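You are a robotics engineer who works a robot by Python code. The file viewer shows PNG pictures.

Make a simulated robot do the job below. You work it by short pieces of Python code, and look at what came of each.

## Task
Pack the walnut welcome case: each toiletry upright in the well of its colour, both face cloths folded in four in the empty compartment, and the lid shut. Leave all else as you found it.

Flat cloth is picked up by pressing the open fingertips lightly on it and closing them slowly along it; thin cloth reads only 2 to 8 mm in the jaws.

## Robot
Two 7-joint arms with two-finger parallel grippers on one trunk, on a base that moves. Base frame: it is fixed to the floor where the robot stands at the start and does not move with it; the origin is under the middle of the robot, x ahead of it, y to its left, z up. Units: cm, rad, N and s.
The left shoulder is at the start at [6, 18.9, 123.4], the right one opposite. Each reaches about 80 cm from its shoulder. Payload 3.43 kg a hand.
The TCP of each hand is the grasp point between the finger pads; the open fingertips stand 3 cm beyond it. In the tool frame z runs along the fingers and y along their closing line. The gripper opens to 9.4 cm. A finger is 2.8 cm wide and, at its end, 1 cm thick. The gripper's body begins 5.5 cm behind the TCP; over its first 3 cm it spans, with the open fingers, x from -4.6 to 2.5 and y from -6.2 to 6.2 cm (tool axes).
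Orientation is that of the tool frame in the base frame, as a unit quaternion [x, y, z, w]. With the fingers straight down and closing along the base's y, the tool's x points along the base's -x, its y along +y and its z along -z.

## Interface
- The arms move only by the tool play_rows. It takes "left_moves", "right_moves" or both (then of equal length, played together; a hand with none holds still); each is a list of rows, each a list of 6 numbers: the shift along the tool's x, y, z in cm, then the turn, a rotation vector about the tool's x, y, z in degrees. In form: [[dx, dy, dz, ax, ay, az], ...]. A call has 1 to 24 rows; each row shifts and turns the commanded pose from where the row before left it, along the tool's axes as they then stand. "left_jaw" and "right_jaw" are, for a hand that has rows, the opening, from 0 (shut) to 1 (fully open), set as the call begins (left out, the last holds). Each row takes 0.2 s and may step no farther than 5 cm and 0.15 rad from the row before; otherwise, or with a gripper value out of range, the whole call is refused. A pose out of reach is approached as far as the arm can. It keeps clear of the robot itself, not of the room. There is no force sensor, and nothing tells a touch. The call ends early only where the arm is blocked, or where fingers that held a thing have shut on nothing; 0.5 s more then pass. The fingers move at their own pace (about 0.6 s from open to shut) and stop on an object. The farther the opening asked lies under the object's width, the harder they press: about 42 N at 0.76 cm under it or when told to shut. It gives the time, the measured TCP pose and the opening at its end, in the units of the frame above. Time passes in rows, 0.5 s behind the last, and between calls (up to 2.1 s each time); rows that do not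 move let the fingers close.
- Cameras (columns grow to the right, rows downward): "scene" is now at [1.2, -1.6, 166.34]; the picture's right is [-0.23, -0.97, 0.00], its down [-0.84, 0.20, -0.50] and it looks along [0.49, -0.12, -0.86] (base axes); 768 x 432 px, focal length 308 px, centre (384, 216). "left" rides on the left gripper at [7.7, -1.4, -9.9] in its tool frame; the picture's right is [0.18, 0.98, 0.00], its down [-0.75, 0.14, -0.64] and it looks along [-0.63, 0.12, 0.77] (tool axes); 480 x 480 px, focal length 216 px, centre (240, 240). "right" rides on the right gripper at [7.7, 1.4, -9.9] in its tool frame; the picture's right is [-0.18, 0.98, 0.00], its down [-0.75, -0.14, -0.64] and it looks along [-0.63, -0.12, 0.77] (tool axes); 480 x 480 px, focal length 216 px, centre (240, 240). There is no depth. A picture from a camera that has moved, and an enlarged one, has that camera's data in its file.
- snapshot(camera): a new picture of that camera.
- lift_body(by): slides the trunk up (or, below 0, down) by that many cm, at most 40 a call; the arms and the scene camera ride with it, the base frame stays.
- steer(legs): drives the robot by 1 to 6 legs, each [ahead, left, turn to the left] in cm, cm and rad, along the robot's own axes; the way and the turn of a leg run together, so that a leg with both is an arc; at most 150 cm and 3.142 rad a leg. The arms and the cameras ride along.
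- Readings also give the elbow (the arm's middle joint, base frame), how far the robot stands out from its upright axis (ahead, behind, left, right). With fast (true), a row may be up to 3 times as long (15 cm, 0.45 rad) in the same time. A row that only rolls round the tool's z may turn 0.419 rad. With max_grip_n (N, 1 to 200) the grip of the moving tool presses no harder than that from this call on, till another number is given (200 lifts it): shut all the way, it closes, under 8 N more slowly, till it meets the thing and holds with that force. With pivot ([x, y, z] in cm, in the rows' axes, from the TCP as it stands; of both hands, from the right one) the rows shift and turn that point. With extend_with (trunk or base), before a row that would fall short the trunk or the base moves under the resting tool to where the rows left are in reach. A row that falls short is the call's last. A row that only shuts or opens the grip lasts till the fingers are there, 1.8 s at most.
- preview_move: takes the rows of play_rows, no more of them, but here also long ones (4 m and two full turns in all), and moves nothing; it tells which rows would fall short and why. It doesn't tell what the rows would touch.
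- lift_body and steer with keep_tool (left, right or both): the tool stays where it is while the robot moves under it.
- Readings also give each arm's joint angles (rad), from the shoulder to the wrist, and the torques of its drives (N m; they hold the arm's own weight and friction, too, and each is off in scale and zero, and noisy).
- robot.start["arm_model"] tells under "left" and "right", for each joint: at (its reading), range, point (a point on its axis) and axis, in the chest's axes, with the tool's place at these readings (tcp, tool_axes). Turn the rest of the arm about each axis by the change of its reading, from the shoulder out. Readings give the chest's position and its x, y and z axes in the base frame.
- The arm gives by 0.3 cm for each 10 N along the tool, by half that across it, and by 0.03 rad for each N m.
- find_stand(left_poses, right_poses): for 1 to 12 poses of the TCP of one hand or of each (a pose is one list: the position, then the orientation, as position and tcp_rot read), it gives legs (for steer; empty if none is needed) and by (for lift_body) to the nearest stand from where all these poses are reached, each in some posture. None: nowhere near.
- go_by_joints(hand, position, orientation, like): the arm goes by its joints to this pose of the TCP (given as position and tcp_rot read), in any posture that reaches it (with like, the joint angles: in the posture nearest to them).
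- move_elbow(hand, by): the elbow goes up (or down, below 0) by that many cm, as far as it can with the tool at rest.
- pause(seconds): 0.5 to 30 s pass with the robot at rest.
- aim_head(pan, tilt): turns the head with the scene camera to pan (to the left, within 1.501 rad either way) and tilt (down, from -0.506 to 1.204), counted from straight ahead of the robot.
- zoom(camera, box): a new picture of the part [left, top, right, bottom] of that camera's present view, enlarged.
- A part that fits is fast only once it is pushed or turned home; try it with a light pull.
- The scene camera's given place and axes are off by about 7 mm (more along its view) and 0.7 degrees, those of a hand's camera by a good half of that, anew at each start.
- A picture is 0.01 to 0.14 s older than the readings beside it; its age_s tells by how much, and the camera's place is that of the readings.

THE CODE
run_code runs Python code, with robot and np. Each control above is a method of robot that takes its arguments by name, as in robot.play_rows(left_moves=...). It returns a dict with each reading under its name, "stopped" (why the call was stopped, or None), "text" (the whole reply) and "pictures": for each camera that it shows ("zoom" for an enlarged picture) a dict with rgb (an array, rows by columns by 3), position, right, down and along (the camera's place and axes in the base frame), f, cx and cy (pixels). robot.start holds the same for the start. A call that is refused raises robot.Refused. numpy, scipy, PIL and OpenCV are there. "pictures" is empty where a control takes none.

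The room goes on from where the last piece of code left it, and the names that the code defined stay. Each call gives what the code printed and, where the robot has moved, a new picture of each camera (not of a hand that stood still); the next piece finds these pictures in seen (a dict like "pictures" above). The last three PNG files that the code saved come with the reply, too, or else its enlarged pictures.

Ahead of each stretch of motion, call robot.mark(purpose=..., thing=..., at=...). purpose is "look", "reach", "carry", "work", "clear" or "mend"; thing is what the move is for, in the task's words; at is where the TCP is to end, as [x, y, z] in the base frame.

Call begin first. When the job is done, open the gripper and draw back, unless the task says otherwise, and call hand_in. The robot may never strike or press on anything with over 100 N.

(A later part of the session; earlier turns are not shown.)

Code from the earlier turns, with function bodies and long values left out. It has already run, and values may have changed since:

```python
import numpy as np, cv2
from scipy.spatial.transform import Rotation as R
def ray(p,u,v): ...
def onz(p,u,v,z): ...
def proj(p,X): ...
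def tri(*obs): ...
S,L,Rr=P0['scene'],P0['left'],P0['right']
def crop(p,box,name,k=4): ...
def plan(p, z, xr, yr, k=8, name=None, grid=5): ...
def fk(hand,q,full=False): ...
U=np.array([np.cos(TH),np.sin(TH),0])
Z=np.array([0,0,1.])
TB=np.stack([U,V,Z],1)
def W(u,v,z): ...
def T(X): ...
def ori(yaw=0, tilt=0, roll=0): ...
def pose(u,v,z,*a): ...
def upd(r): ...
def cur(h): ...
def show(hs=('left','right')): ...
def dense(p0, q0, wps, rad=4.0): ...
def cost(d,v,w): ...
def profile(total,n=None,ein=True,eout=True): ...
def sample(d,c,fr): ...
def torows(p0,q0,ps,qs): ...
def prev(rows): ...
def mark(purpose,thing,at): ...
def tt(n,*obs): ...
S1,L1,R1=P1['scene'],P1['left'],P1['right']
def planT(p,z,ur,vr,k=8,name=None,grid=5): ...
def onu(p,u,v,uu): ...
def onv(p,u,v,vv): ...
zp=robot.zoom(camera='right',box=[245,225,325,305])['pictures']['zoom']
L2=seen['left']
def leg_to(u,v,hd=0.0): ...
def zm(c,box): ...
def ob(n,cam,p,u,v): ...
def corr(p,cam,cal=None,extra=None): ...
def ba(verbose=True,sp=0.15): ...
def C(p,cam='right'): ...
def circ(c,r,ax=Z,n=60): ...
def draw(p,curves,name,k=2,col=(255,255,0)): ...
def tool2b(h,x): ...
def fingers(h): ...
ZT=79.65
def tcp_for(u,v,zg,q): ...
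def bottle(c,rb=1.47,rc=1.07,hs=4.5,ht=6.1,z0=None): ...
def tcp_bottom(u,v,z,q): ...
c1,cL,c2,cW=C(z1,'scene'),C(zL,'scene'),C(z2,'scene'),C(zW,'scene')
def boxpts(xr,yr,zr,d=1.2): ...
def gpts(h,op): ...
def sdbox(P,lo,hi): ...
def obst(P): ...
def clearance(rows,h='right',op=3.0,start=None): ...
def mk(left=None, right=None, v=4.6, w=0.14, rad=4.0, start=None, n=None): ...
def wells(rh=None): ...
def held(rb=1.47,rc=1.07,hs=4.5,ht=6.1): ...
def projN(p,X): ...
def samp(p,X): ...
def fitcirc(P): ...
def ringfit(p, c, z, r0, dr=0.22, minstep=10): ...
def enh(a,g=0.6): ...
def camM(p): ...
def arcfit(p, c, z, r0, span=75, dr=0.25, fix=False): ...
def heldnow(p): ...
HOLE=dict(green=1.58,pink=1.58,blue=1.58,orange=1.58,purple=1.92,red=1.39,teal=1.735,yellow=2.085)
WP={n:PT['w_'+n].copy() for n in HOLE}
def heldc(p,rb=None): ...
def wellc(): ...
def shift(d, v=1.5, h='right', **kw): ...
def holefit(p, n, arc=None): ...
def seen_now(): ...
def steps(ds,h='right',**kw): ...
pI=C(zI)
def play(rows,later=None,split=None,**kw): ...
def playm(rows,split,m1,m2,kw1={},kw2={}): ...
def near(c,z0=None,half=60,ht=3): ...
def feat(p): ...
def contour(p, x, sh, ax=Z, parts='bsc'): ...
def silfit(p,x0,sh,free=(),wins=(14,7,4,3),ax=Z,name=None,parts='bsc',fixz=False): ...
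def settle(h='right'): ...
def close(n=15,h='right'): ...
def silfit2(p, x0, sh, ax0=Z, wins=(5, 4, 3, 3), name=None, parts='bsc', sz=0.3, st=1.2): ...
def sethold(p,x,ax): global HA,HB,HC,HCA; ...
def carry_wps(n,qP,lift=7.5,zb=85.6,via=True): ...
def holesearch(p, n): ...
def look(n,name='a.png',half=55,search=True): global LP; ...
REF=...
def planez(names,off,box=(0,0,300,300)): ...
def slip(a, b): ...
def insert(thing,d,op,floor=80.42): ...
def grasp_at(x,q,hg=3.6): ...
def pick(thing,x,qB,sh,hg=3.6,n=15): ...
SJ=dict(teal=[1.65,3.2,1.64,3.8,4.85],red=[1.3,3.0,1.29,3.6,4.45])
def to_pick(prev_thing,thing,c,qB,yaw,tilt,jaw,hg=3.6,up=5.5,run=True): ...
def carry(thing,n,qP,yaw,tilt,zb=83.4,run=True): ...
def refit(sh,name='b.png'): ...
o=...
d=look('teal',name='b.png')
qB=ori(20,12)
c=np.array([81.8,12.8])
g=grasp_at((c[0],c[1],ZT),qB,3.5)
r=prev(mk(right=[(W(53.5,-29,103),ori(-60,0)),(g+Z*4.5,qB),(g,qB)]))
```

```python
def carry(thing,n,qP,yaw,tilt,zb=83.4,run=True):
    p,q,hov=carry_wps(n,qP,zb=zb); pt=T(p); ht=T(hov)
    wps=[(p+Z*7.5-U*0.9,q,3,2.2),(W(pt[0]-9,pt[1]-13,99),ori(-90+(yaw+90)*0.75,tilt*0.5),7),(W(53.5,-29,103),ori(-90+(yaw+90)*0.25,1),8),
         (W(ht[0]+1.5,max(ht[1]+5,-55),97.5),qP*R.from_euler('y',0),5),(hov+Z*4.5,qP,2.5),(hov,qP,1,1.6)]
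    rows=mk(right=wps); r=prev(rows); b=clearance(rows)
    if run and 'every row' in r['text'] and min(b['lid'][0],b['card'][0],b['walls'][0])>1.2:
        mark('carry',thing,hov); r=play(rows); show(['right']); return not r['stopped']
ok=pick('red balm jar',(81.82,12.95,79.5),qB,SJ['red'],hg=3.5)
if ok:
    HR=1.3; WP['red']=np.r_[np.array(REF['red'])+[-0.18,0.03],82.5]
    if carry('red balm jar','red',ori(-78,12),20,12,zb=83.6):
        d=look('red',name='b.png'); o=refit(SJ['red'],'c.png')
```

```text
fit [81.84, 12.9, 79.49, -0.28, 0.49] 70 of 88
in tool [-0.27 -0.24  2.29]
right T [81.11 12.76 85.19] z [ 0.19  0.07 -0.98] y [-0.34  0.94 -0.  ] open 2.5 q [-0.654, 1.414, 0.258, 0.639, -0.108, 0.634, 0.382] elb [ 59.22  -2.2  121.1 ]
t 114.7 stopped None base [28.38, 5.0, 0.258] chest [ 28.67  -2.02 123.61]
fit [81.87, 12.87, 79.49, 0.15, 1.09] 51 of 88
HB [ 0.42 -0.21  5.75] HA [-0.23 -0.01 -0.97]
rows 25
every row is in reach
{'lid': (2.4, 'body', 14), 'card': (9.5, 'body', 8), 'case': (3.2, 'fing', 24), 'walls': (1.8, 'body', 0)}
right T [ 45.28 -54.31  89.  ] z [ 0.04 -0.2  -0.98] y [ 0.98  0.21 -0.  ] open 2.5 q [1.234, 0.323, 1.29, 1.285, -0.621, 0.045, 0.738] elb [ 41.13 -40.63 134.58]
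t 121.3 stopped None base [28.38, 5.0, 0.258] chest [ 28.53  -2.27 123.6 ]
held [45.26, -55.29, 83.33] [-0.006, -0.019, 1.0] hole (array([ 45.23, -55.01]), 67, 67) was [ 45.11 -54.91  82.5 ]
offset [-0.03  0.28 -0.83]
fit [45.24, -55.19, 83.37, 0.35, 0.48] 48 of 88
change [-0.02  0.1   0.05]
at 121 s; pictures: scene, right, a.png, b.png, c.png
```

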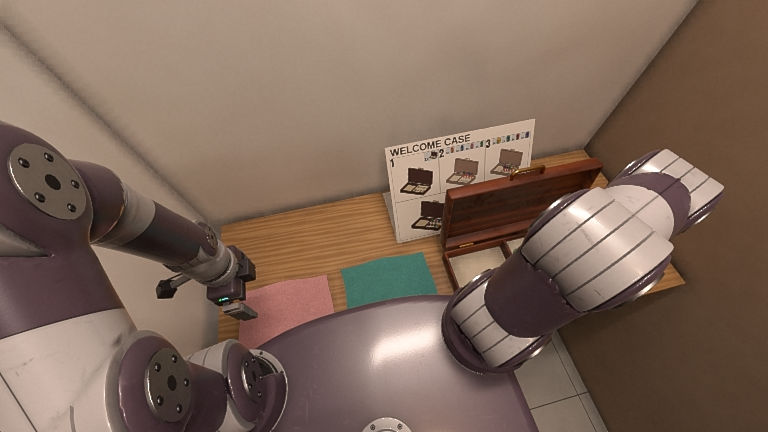

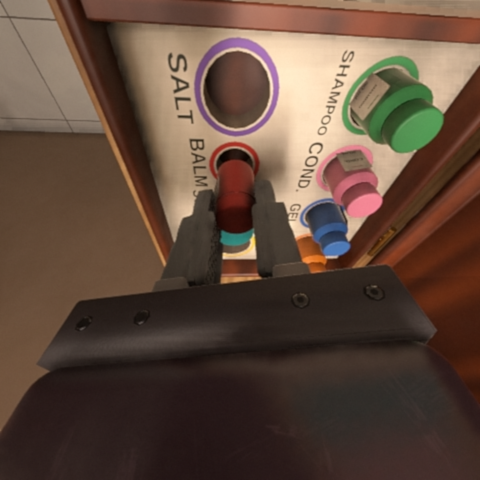

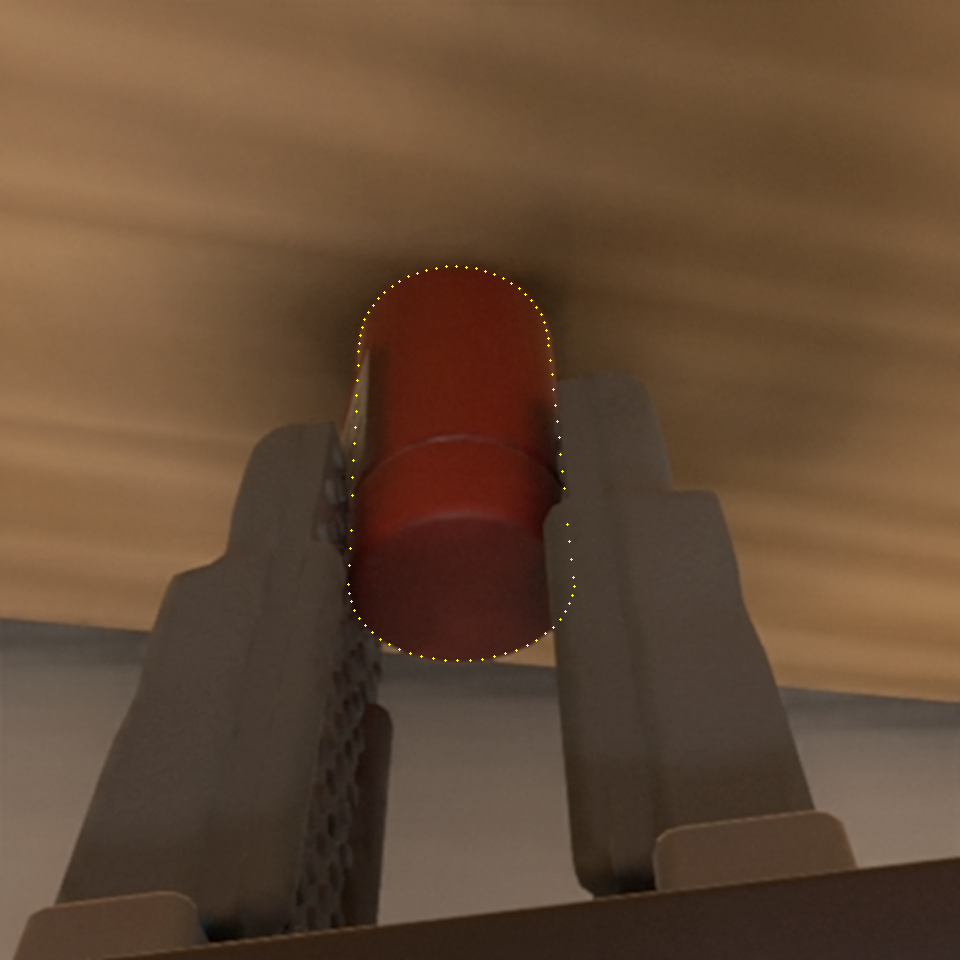

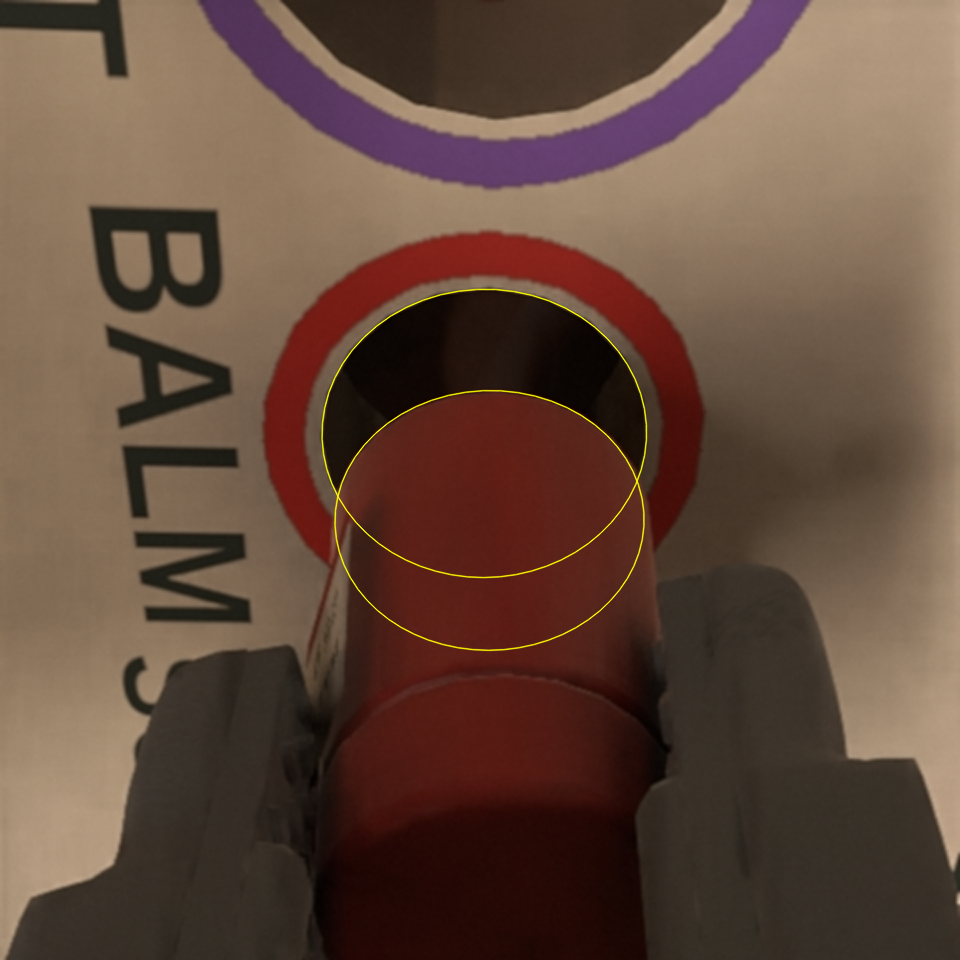

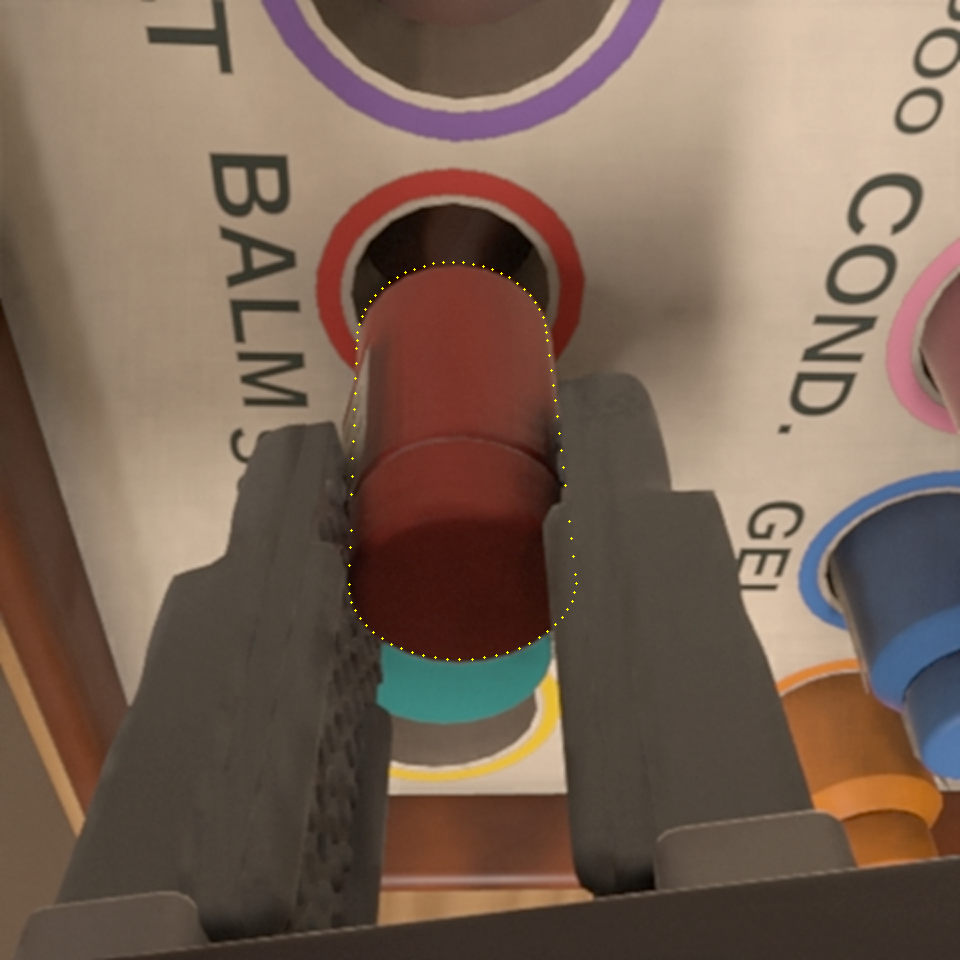

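```python
mark('carry','red balm jar',cur('right')[0]+TB@(d+[0,0,-2.0]))
r=steps([[-0.02,0.15,-0.2],[-0.01,0.1,-0.2]])
d=look('red',name='b.png')
if np.linalg.norm(d[:2])<0.15: ok=insert('red balm jar',d+[0,-0.02,0],3.5)
```

```text
right T [ 45.23 -54.06  88.63] z [ 0.04 -0.2  -0.98] y [ 0.98  0.21 -0.  ] open 2.5 q [1.232, 0.314, 1.326, 1.257, -0.627, 0.045, 0.745] elb [ 41.08 -40.41 134.2 ]
t 122.1 stopped None base [28.38, 5.0, 0.258] chest [ 28.53  -2.27 123.6 ]
held [45.22, -55.03, 82.93] [-0.006, -0.019, 1.0] hole (array([ 45.19, -55.03]), 52, 52) was [ 45.23 -55.01  82.5 ]
offset [-0.03 -0.   -0.43]
right T [ 45.29 -54.08  86.14] z [ 0.04 -0.2  -0.98] y [ 0.98  0.21 -0.  ] open 2.5 q [1.232, 0.37, 1.414, 1.112, -0.639, 0.045, 0.757] elb [ 41.1  -40.41 131.69]
t 124.0 stopped None base [28.38, 5.0, 0.258] chest [ 28.54  -2.28 123.6 ]
slip (0, 0, 0.89) bottom [ 45.26 -55.07  80.45]
right T [ 45.2  -54.05  86.12] z [ 0.04 -0.2  -0.98] y [ 0.98  0.21 -0.  ] open 3.51 q [1.232, 0.368, 1.415, 1.114, -0.639, 0.045, 0.757] elb [ 41.1  -40.41 131.69]
t 124.5 stopped None base [28.38, 5.01, 0.258] chest [ 28.54  -2.25 123.6 ]
at 125 s; pictures: scene, right, b.png, a.png
```

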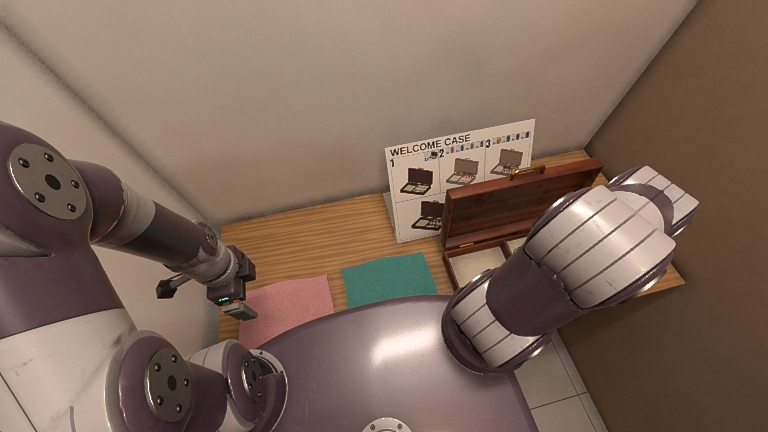

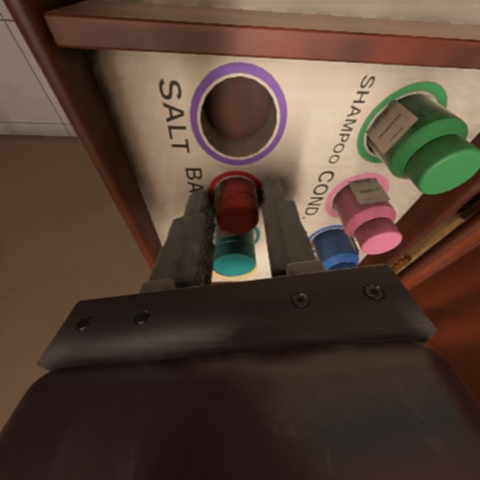

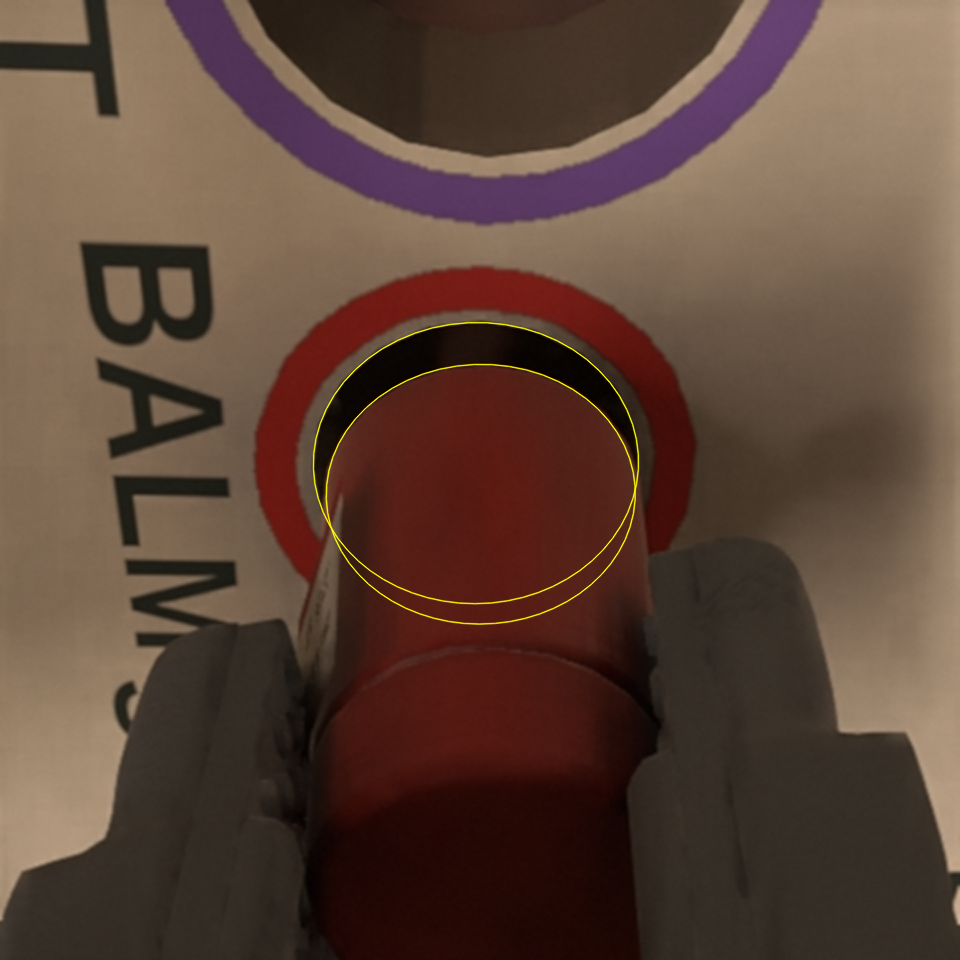

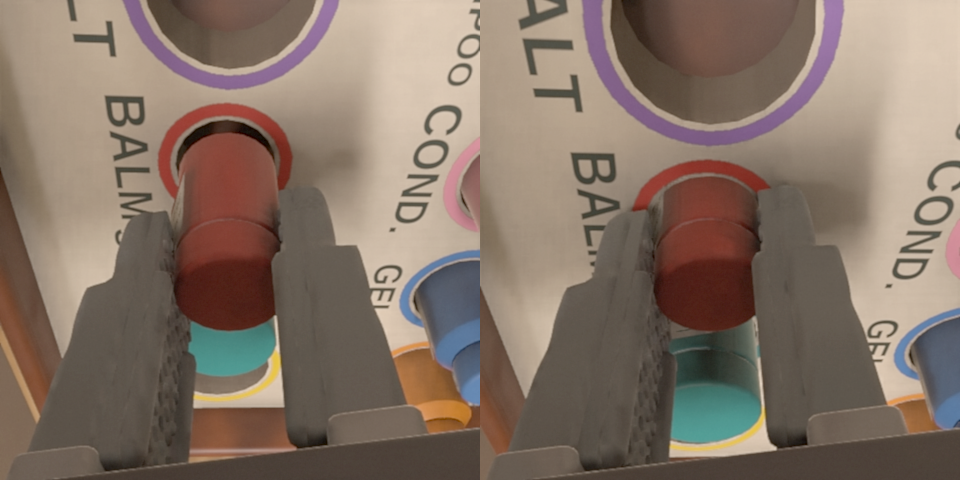

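```python
for nm,pc,uv in[('rod end',C(L1,'left'),(82,216)),('rod2',C(L2,'left'),(75,240)),('rod low',C(L1,'left'),(0,295)),('leg',C(L2,'left'),(263,255))]:
    print(nm,[T(onz(pc,*uv,z)) for z in(0,30)])
pS=C(seen['scene'],'scene')
print('yellow top',T(onz(pS,650,268,ZT+4.5)),T(onz(C(S,'scene'),530,150,ZT+4.5)))
print(T(tri((pS,650,268),(C(S,'scene'),530,150),(pI,22/2,782/2))[0]))
print('purple',T(onz(c1,662,182,ZT+5.5)),T(onz(c1,657,226,ZT)),T(onz(C(zp),229,187,ZT)))
zY=zm('scene',[600,225,700,305]); zF=zm('scene',[500,280,768,432])
```

```text
rod end [array([-50.03, -63.74,   0.  ]), array([-27.68, -39.47,  30.  ])]
rod2 [array([-88.9 , -64.47,   0.  ]), array([-57.1 , -41.64,  30.  ])]
rod low [array([-143.99, -164.33,    0.  ]), array([ -96.78, -113.44,   30.  ])]
leg [array([ 40.61, -88.73,   0.  ]), array([ 38.42, -59.54,  30.  ])]
yellow top [ 40.5  -82.12  84.15] [ 40.54 -81.51  84.15]
[ 40.57 -81.85  84.17]
purple [ 74.61 -82.44  85.15] [ 73.88 -82.78  79.65] [ 73.82 -81.71  79.65]
at 125 s; pictures: 221_zoom.png, 222_zoom.png
```

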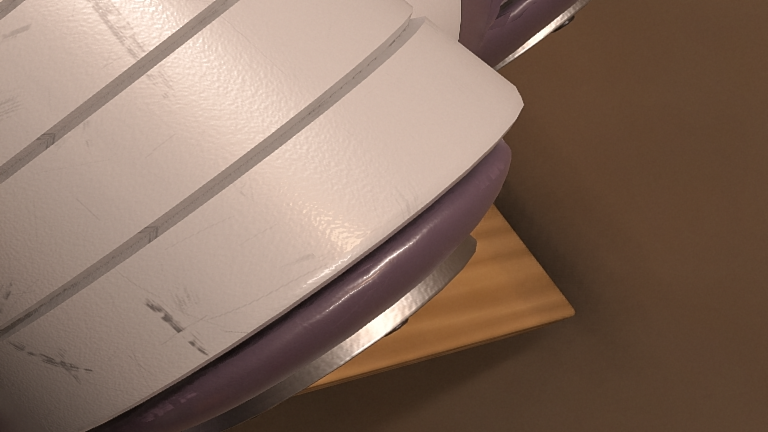

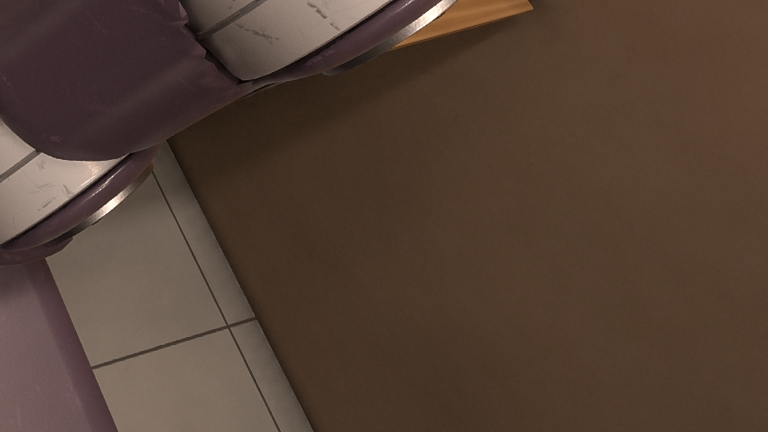

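```python
settle(); p,q=cur('right'); qB=ori(-75,0)
rows=mk(right=[(p+Z*5.5,q,2,2.0),(W(49.6,-46.2,93.5),qB,1,3.0)]); b=clearance(rows,op=3.6)
mark('clear','red balm jar',W(49.6,-46.2,93.5))
r=play(rows); show()
if not r['stopped']:
    leg=leg_to(19.5,-38); print(leg)
    mark('reach','yellow wax jar',W(40.6,-81.9,93.5))
    r=upd(robot.steer(legs=[leg])); settle(); show()
    SJ['yellow']=[2.0,3.0,1.99,3.6,4.6]
    c=np.array([40.6,-81.9]); pp=near(c,half=65); x=silfit(pp,(c[0],c[1],ZT),SJ['yellow'],free=(4,),wins=(30,14,7,4,3),name='a.png',fixz=True); print(x)
```

```text
{'lid': (6.4, 'body', 6), 'card': (18.6, 'body', 6), 'case': (1.5, 'fing', 0), 'walls': (31.2, 'body', 6)}
left T [ 55.54  19.64 104.06] z [ 0. -0. -1.] y [ 1. -0.  0.] open 9.4 q [0.15, -0.068, 0.714, 2.257, 0.007, 0.237, -1.723] elb [ 45.75  18.33 150.07]
right T [ 49.59 -46.07  93.61] z [ 0.  0. -1.] y [0.97 0.26 0.  ] open 3.51 q [1.021, 0.723, 0.276, 2.143, -0.305, -0.002, 0.588] elb [ 47.71 -43.11 141.21]
t 126.4 stopped None base [28.38, 5.0, 0.258] chest [ 28.59  -2.23 123.6 ]
[-9.17, -35.54, 0.0021]
left T [ 45.98 -15.98 104.1 ] z [ 0. -0. -1.] y [1. 0. 0.] open 9.4 q [0.148, -0.068, 0.714, 2.257, 0.005, 0.237, -1.721] elb [ 36.17 -17.28 150.09]
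right T [ 40.41 -81.76  93.48] z [ 0.  0. -1.] y [0.96 0.26 0.  ] open 3.51 q [1.023, 0.737, 0.257, 2.155, -0.309, -0.007, 0.59] elb [ 38.54 -78.77 141.18]
t 129.2 stopped None base [28.38, -31.68, 0.261] chest [ 19.15 -38.   123.61]
(array([ 40.49, -81.68,  79.65,   4.65]), 61, 88)
at 129 s; pictures: scene, right, left, a.png
```

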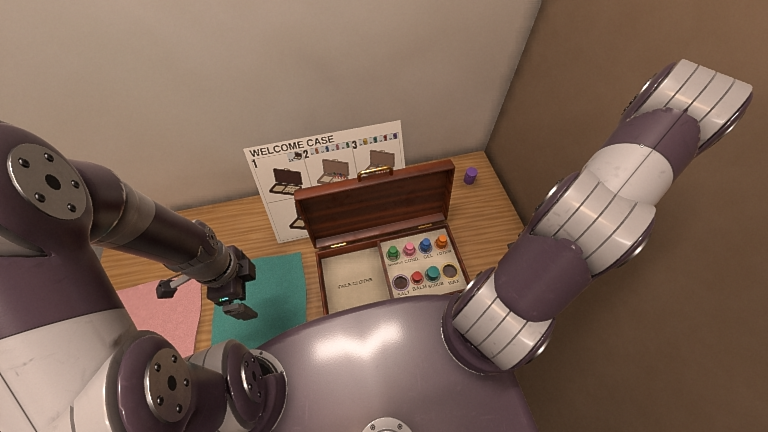

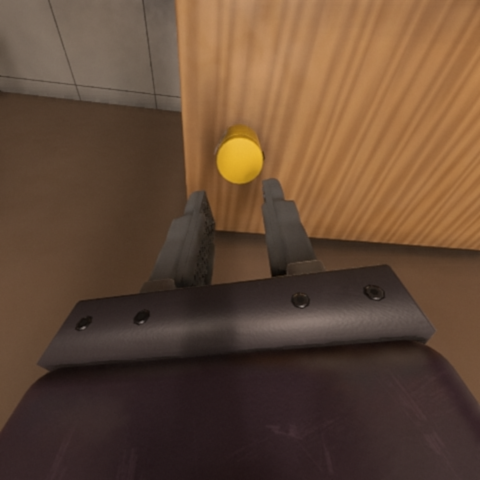

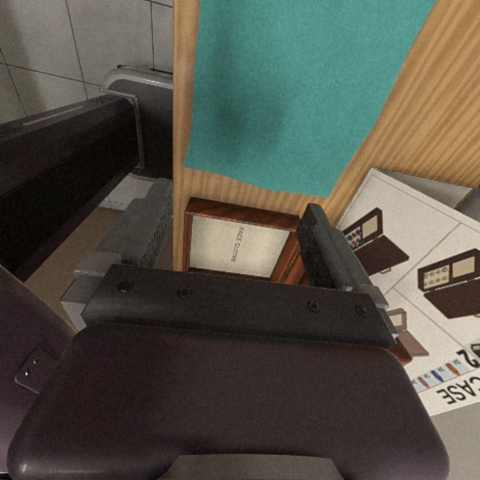

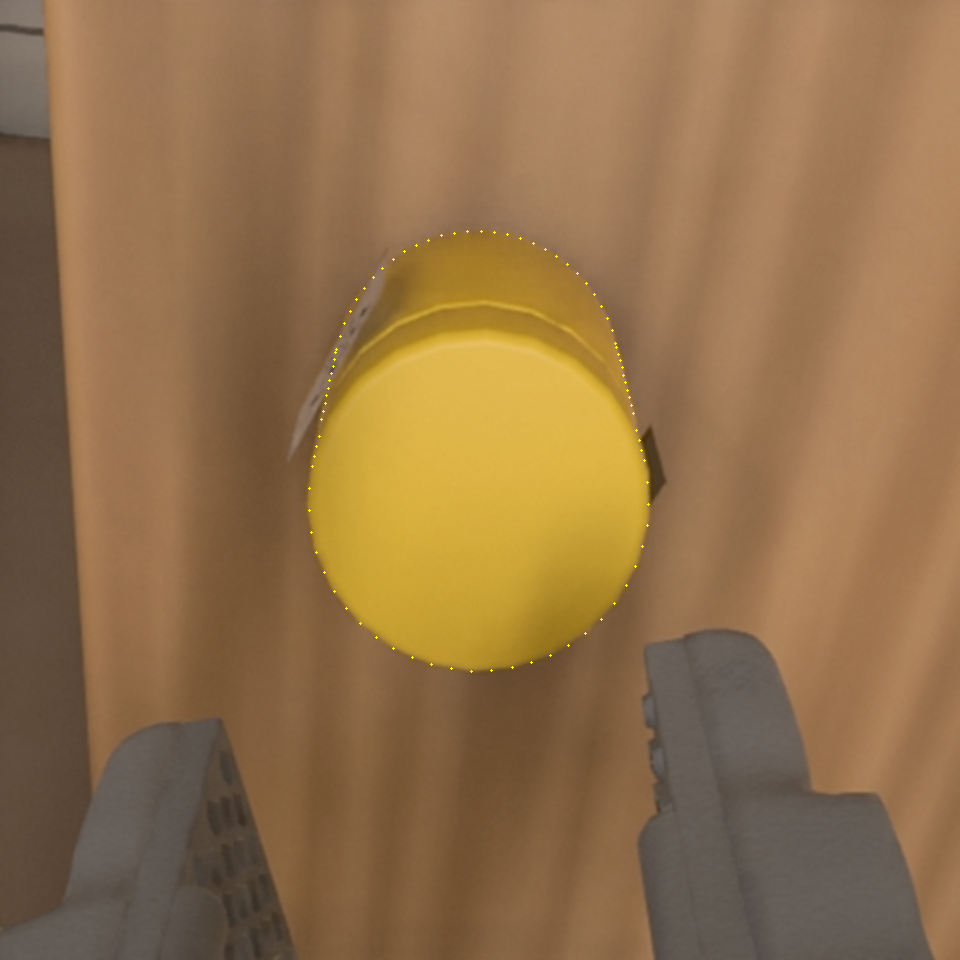

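```python
def pick(thing,x,qB,sh,hg=3.6,n=15,jaw=None):
    settle(); g=grasp_at(x,qB,hg); p,q=cur('right'); mark('reach',thing,g)
    r=play(mk(right=[(np.r_[g[:2],p[2]-1.5],qB,0.8),(g,qB)],v=1.3),**({} if jaw is None else dict(right_jaw=jaw/9.4)))
    if r['stopped']: return False
    settle(); zG=C(zm('right',[150,110,330,290])); x1,ax=silfit2(zG,x,sh,wins=(9,5,3,3),name='b.png')
    it=cur('right')[1].inv().apply(W(x1[0],x1[1],x1[2]+hg)-cur('right')[0]); print('in tool',it)
    if abs(it[0]+0.25)>0.6 or abs(it[1]+0.25)>0.6: print('off centre'); return False
    r=close(n); settle(); zH=C(zm('right',[150,110,330,290]))
    x2,ax=silfit2(zH,x1+T(cur('right')[1].apply([0,-0.25-it[1],0])),sh,wins=(7,4,3,3),name='a.png'); sethold(zH,x2,ax); return True
SJ['yellow']=[2.0,3.0,1.99,3.6,4.65]
zV=C(zm('scene',[370,150,498,300]),'scene')
ok=pick('yellow wax jar',(40.49,-81.68,79.65),qB,SJ['yellow'],hg=3.3,jaw=7.4)
```

```text
fit [40.47, -81.63, 79.74, -1.3, -0.29] 67 of 88
in tool [-0.31 -0.29  2.3 ]
right T [ 40.69 -81.23  85.29] z [-0.  0. -1.] y [ 0.97  0.26 -0.  ] open 3.9 q [1.007, 0.81, 0.639, 1.768, -0.014, -0.073, 0.314] elb [ 39.96 -80.07 133.09]
t 134.3 stopped None base [28.38, -31.68, 0.261] chest [ 19.17 -37.9  123.66]
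fit [40.59, -81.71, 79.58, 0.31, -0.53] 50 of 88
HB [-0.32 -0.21  5.72] HA [ 0.   -0.01 -1.  ]
at 134 s; pictures: scene, right, b.png, a.png
```

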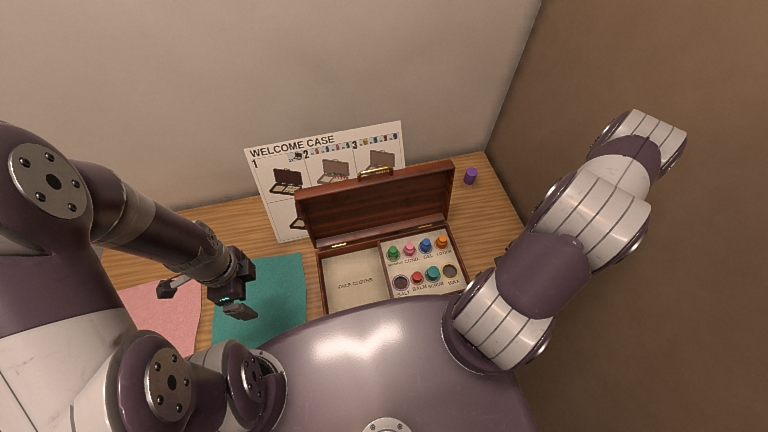

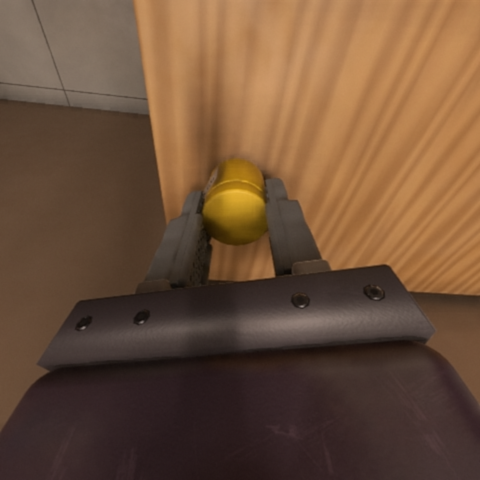

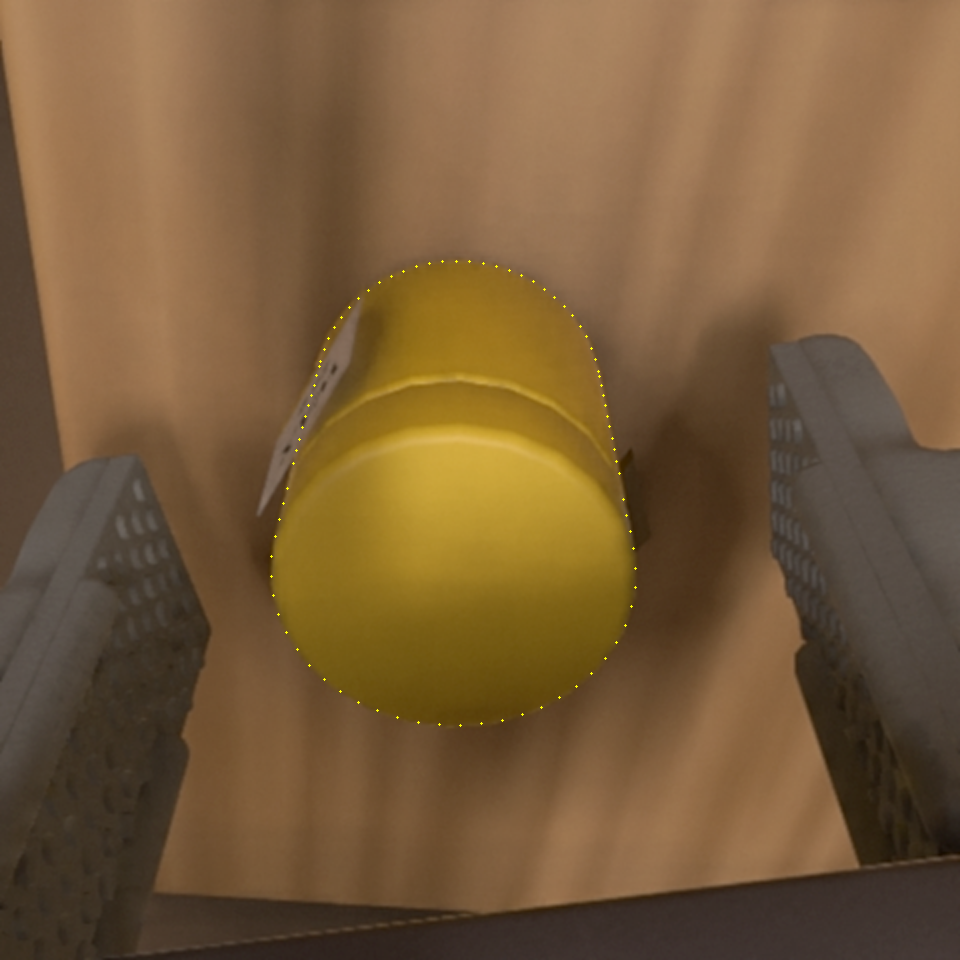

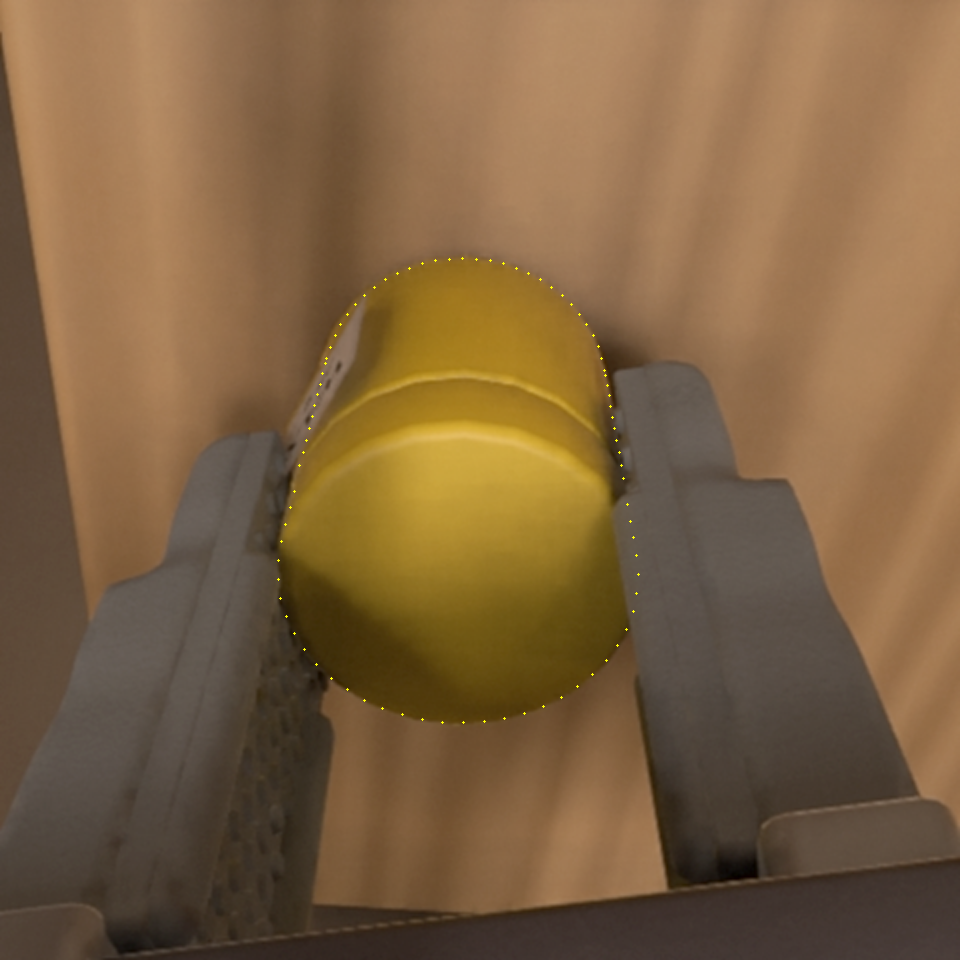

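```python
zH=C(zm('right',[150,110,330,290])); sethold(zH,np.array([40.58,-81.66,79.68]),Z); HR=2.0
for n in('yellow','purple'): print(n,ringfit(zV,REF[n],82.5,HOLE[n],0.3))
WP['yellow']=np.r_[np.array(REF['yellow'])+[-0.3,-0.1],82.5]
qP=ori(-88,0); p,q,hov=carry_wps('yellow',qP,zb=85.5)
rows=mk(right=[(p+Z*8.5,q,3,2.0),(hov+Z*3.0,qP,2.5,3.0),(hov,qP,1,1.4)]); r=prev(rows); b=clearance(rows,op=4)
if 'every row' in r['text']:
    mark('carry','yellow wax jar',hov); r=play(rows); show(['right']); d=look('yellow')
```

```text
HB [-0.27 -0.2   5.62] HA [ 0. -0. -1.]
yellow (array([ 45.24, -64.42,   2.07]), 90, 81)
purple (array([ 45.48, -50.04,   1.92]), 90, 88)
rows 13
every row is in reach
{'lid': (10.1, 'body', 12), 'card': (22.6, 'fing', 12), 'case': (4.2, 'fing', 12), 'walls': (8.5, 'body', 0)}
right T [ 44.97 -64.21  91.07] z [ 0. -0. -1.] y [1.   0.03 0.  ] open 3.9 q [0.363, 0.545, 0.742, 2.105, 0.002, -0.253, 1.171] elb [ 47.9  -65.31 138.7 ]
t 137.3 stopped None base [28.38, -31.68, 0.261] chest [ 19.21 -37.81 123.99]
held [44.81, -64.65, 85.48] [-0.002, 0.006, 1.0] hole (array([ 44.69, -64.79]), 36, 36) was [ 44.83 -64.77  82.5 ]
offset [-0.12 -0.14 -2.98]
at 137 s; pictures: scene, right, a.png
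```

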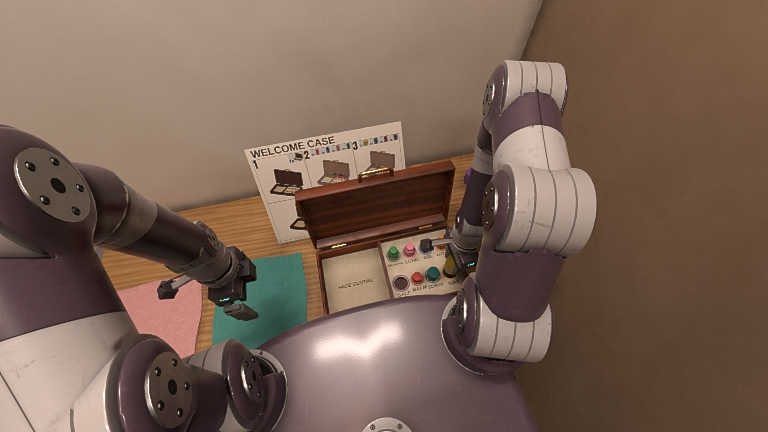

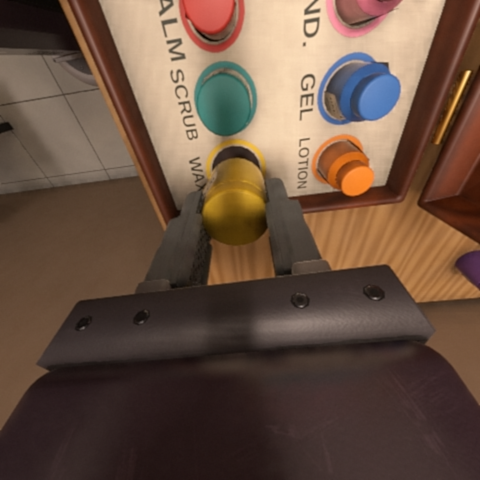

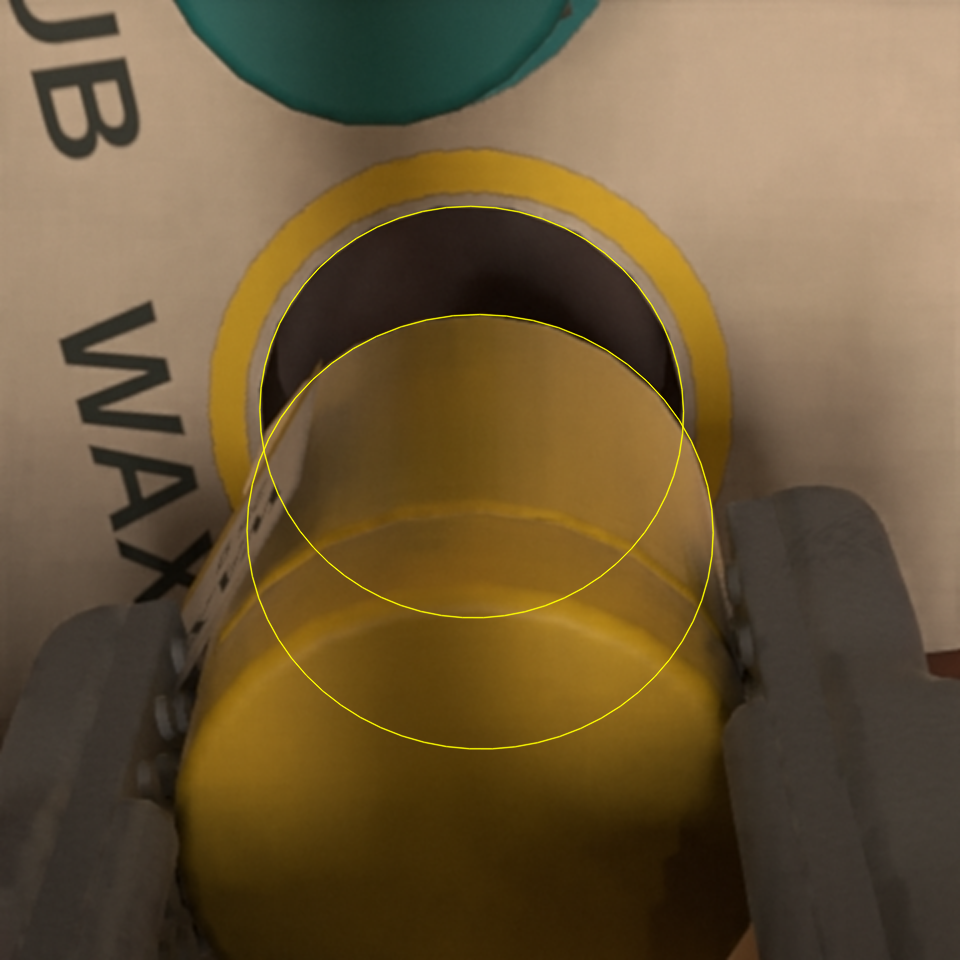

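```python
mark('carry','yellow wax jar',cur('right')[0]+TB@(d+[0,0,-2.0]))
r=steps([[d[0]*0.5,d[1]*0.5,-0.7],[d[0]*0.5,d[1]*0.5,-1.0],[0,0,-0.55]])
d=look('yellow',name='b.png')
if np.linalg.norm(d[:2])<0.15: ok=insert('yellow wax jar',d,4.7,floor=80.45)
```

```text
right T [ 44.91 -64.39  88.83] z [ 0. -0. -1.] y [1.   0.03 0.  ] open 3.9 q [0.372, 0.6, 0.763, 2.056, 0.002, -0.281, 1.164] elb [ 48.62 -65.82 136.38]
t 138.3 stopped None base [28.38, -31.68, 0.261] chest [ 19.19 -37.85 123.38]
held [44.76, -64.85, 83.23] [-0.002, 0.006, 1.0] hole None was [ 44.69 -64.79  82.5 ]
offset [-0.07  0.06 -0.73]
right T [ 44.82 -64.34  86.13] z [ 0. -0. -1.] y [1.   0.03 0.  ] open 3.9 q [0.372, 0.695, 0.792, 1.976, 0.002, -0.325, 1.164] elb [ 49.56 -66.16 133.5 ]
t 140.0 stopped None base [28.38, -31.68, 0.261] chest [ 19.2  -37.84 123.38]
slip (-1, 0, 0.89) bottom [ 44.67 -64.79  80.53]
right T [ 44.8  -64.34  86.06] z [ 0. -0. -1.] y [1.   0.03 0.  ] open 4.68 q [0.37, 0.698, 0.794, 1.974, 0.002, -0.325, 1.164] elb [ 49.65 -66.2  133.41]
t 140.6 stopped None base [28.38, -31.68, 0.261] chest [ 19.2  -37.85 123.38]
at 141 s; pictures: scene, right, b.png, a.png
```

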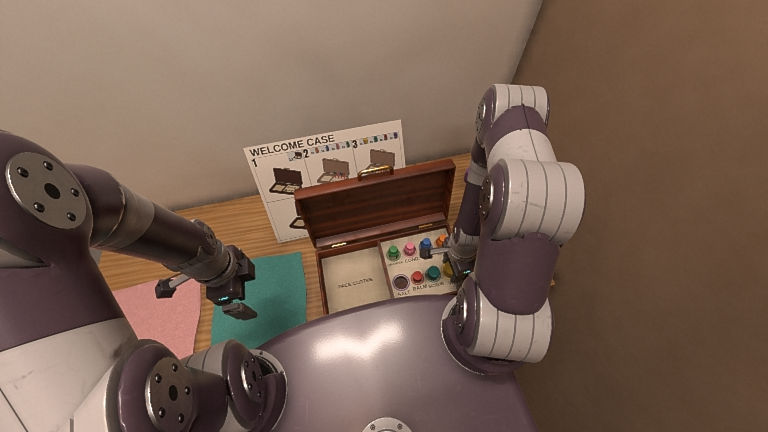

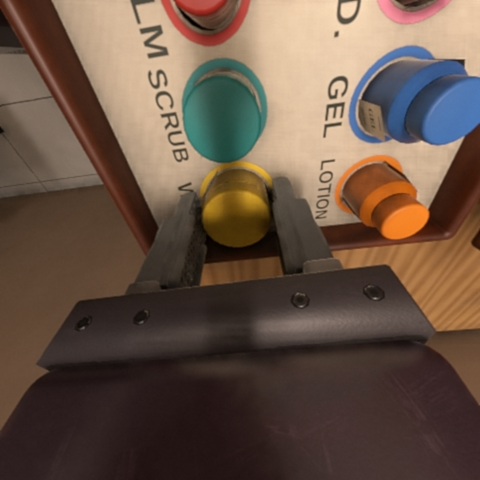

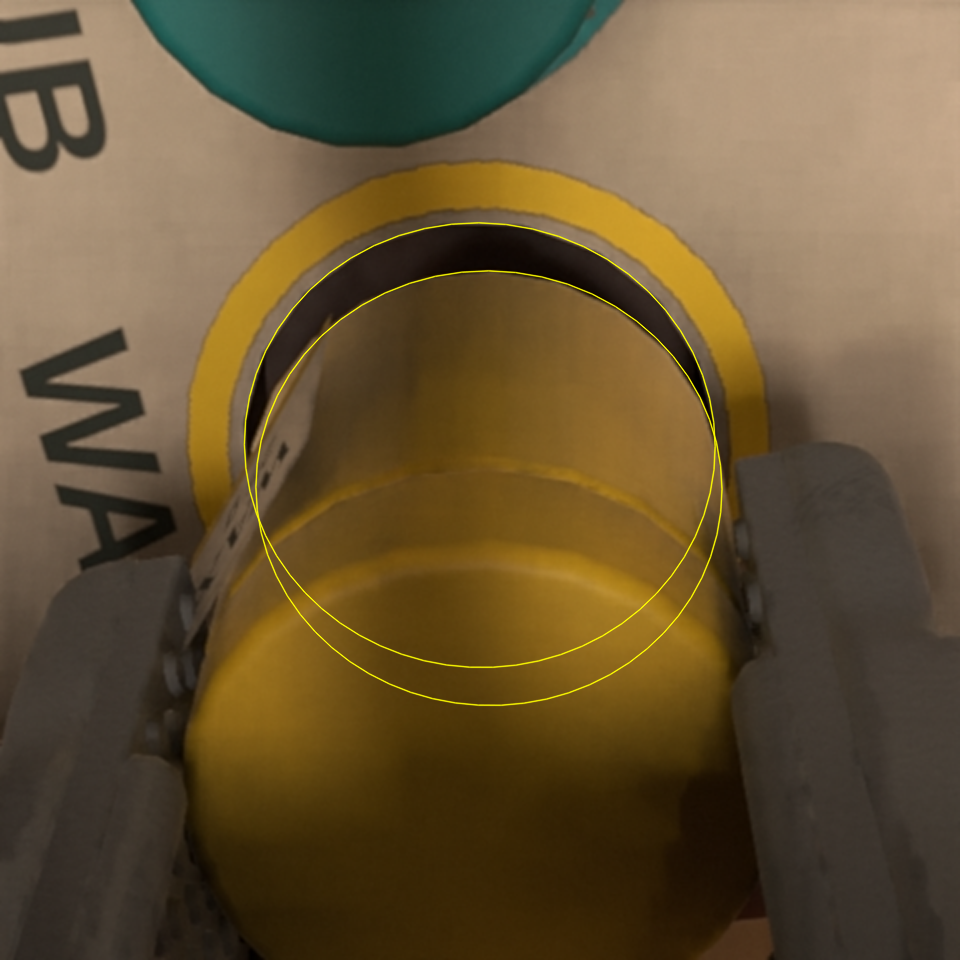

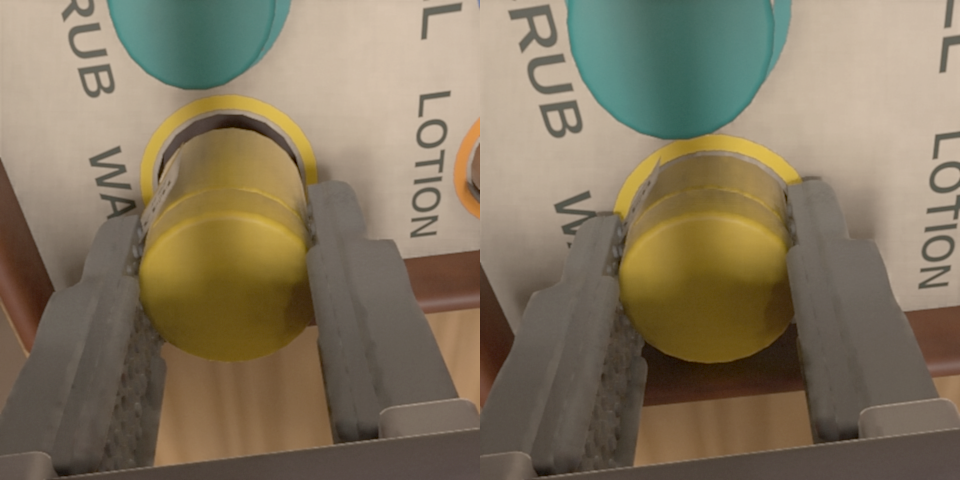

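```python
SJ['purple']=[1.84,3.6,1.83,4.2,5.4]
o=silfit(zV,(75.3,-82.8,ZT),SJ['purple'],free=(0,2,4),wins=(14,8,5,3,3),fixz=True,name='b.png'); print(o)
c=o[0][:2]; SJ['purple'][4]=float(o[0][5])
qB=ori(-27,11); settle(); p,q=cur('right'); g=grasp_at((c[0],c[1],ZT),qB,3.5); pre=g+Z*5.5
wps=[(p+Z*7,q,2.5,2.0),(W(49,-77,96),ori(-60,0),6,3.8),(W(64,-82,96),ori(-30,2),6,3.8),(pre+Z*2,qB,2,3.2),(pre,qB,1,2)]
rows=mk(right=wps); r=prev(rows); b=clearance(rows,op=4.7)
if 'every row' in r['text'] and min(b['lid'][0],b['walls'][0])>2.5:
    r=playm(rows,4,('clear','yellow wax jar',p+Z*7),('reach','purple salt jar',g),kw2=dict(right_jaw=7/9.4)); settle(); show(['right'])
    pp=near(c,half=65); x=silfit(pp,(c[0],c[1],ZT),SJ['purple'],free=(4,),wins=(30,14,7,4,3),name='a.png',fixz=True); print(x)
```

```text
(array([ 75.31, -83.11,  79.65,   1.74,   1.84,   5.02]), 88, 88)
rows 19
every row is in reach
{'lid': (4.8, 'cam', 16), 'card': (16.4, 'body', 18), 'case': (1.6, 'fing', 0), 'walls': (6.3, 'body', 17)}
right T [ 74.76 -82.46  90.98] z [ 0.17 -0.09 -0.98] y [ 0.45  0.89 -0.  ] open 6.98 q [0.48, 1.199, 0.175, 1.028, 0.005, 0.546, -0.012] elb [ 52.61 -71.01 128.89]
t 145.4 stopped None base [28.38, -31.68, 0.261] chest [ 19.26 -37.87 123.38]
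(array([ 75.24, -83.06,  79.65,   5.02]), 68, 88)
at 145 s; pictures: scene, right, b.png, a.png
```

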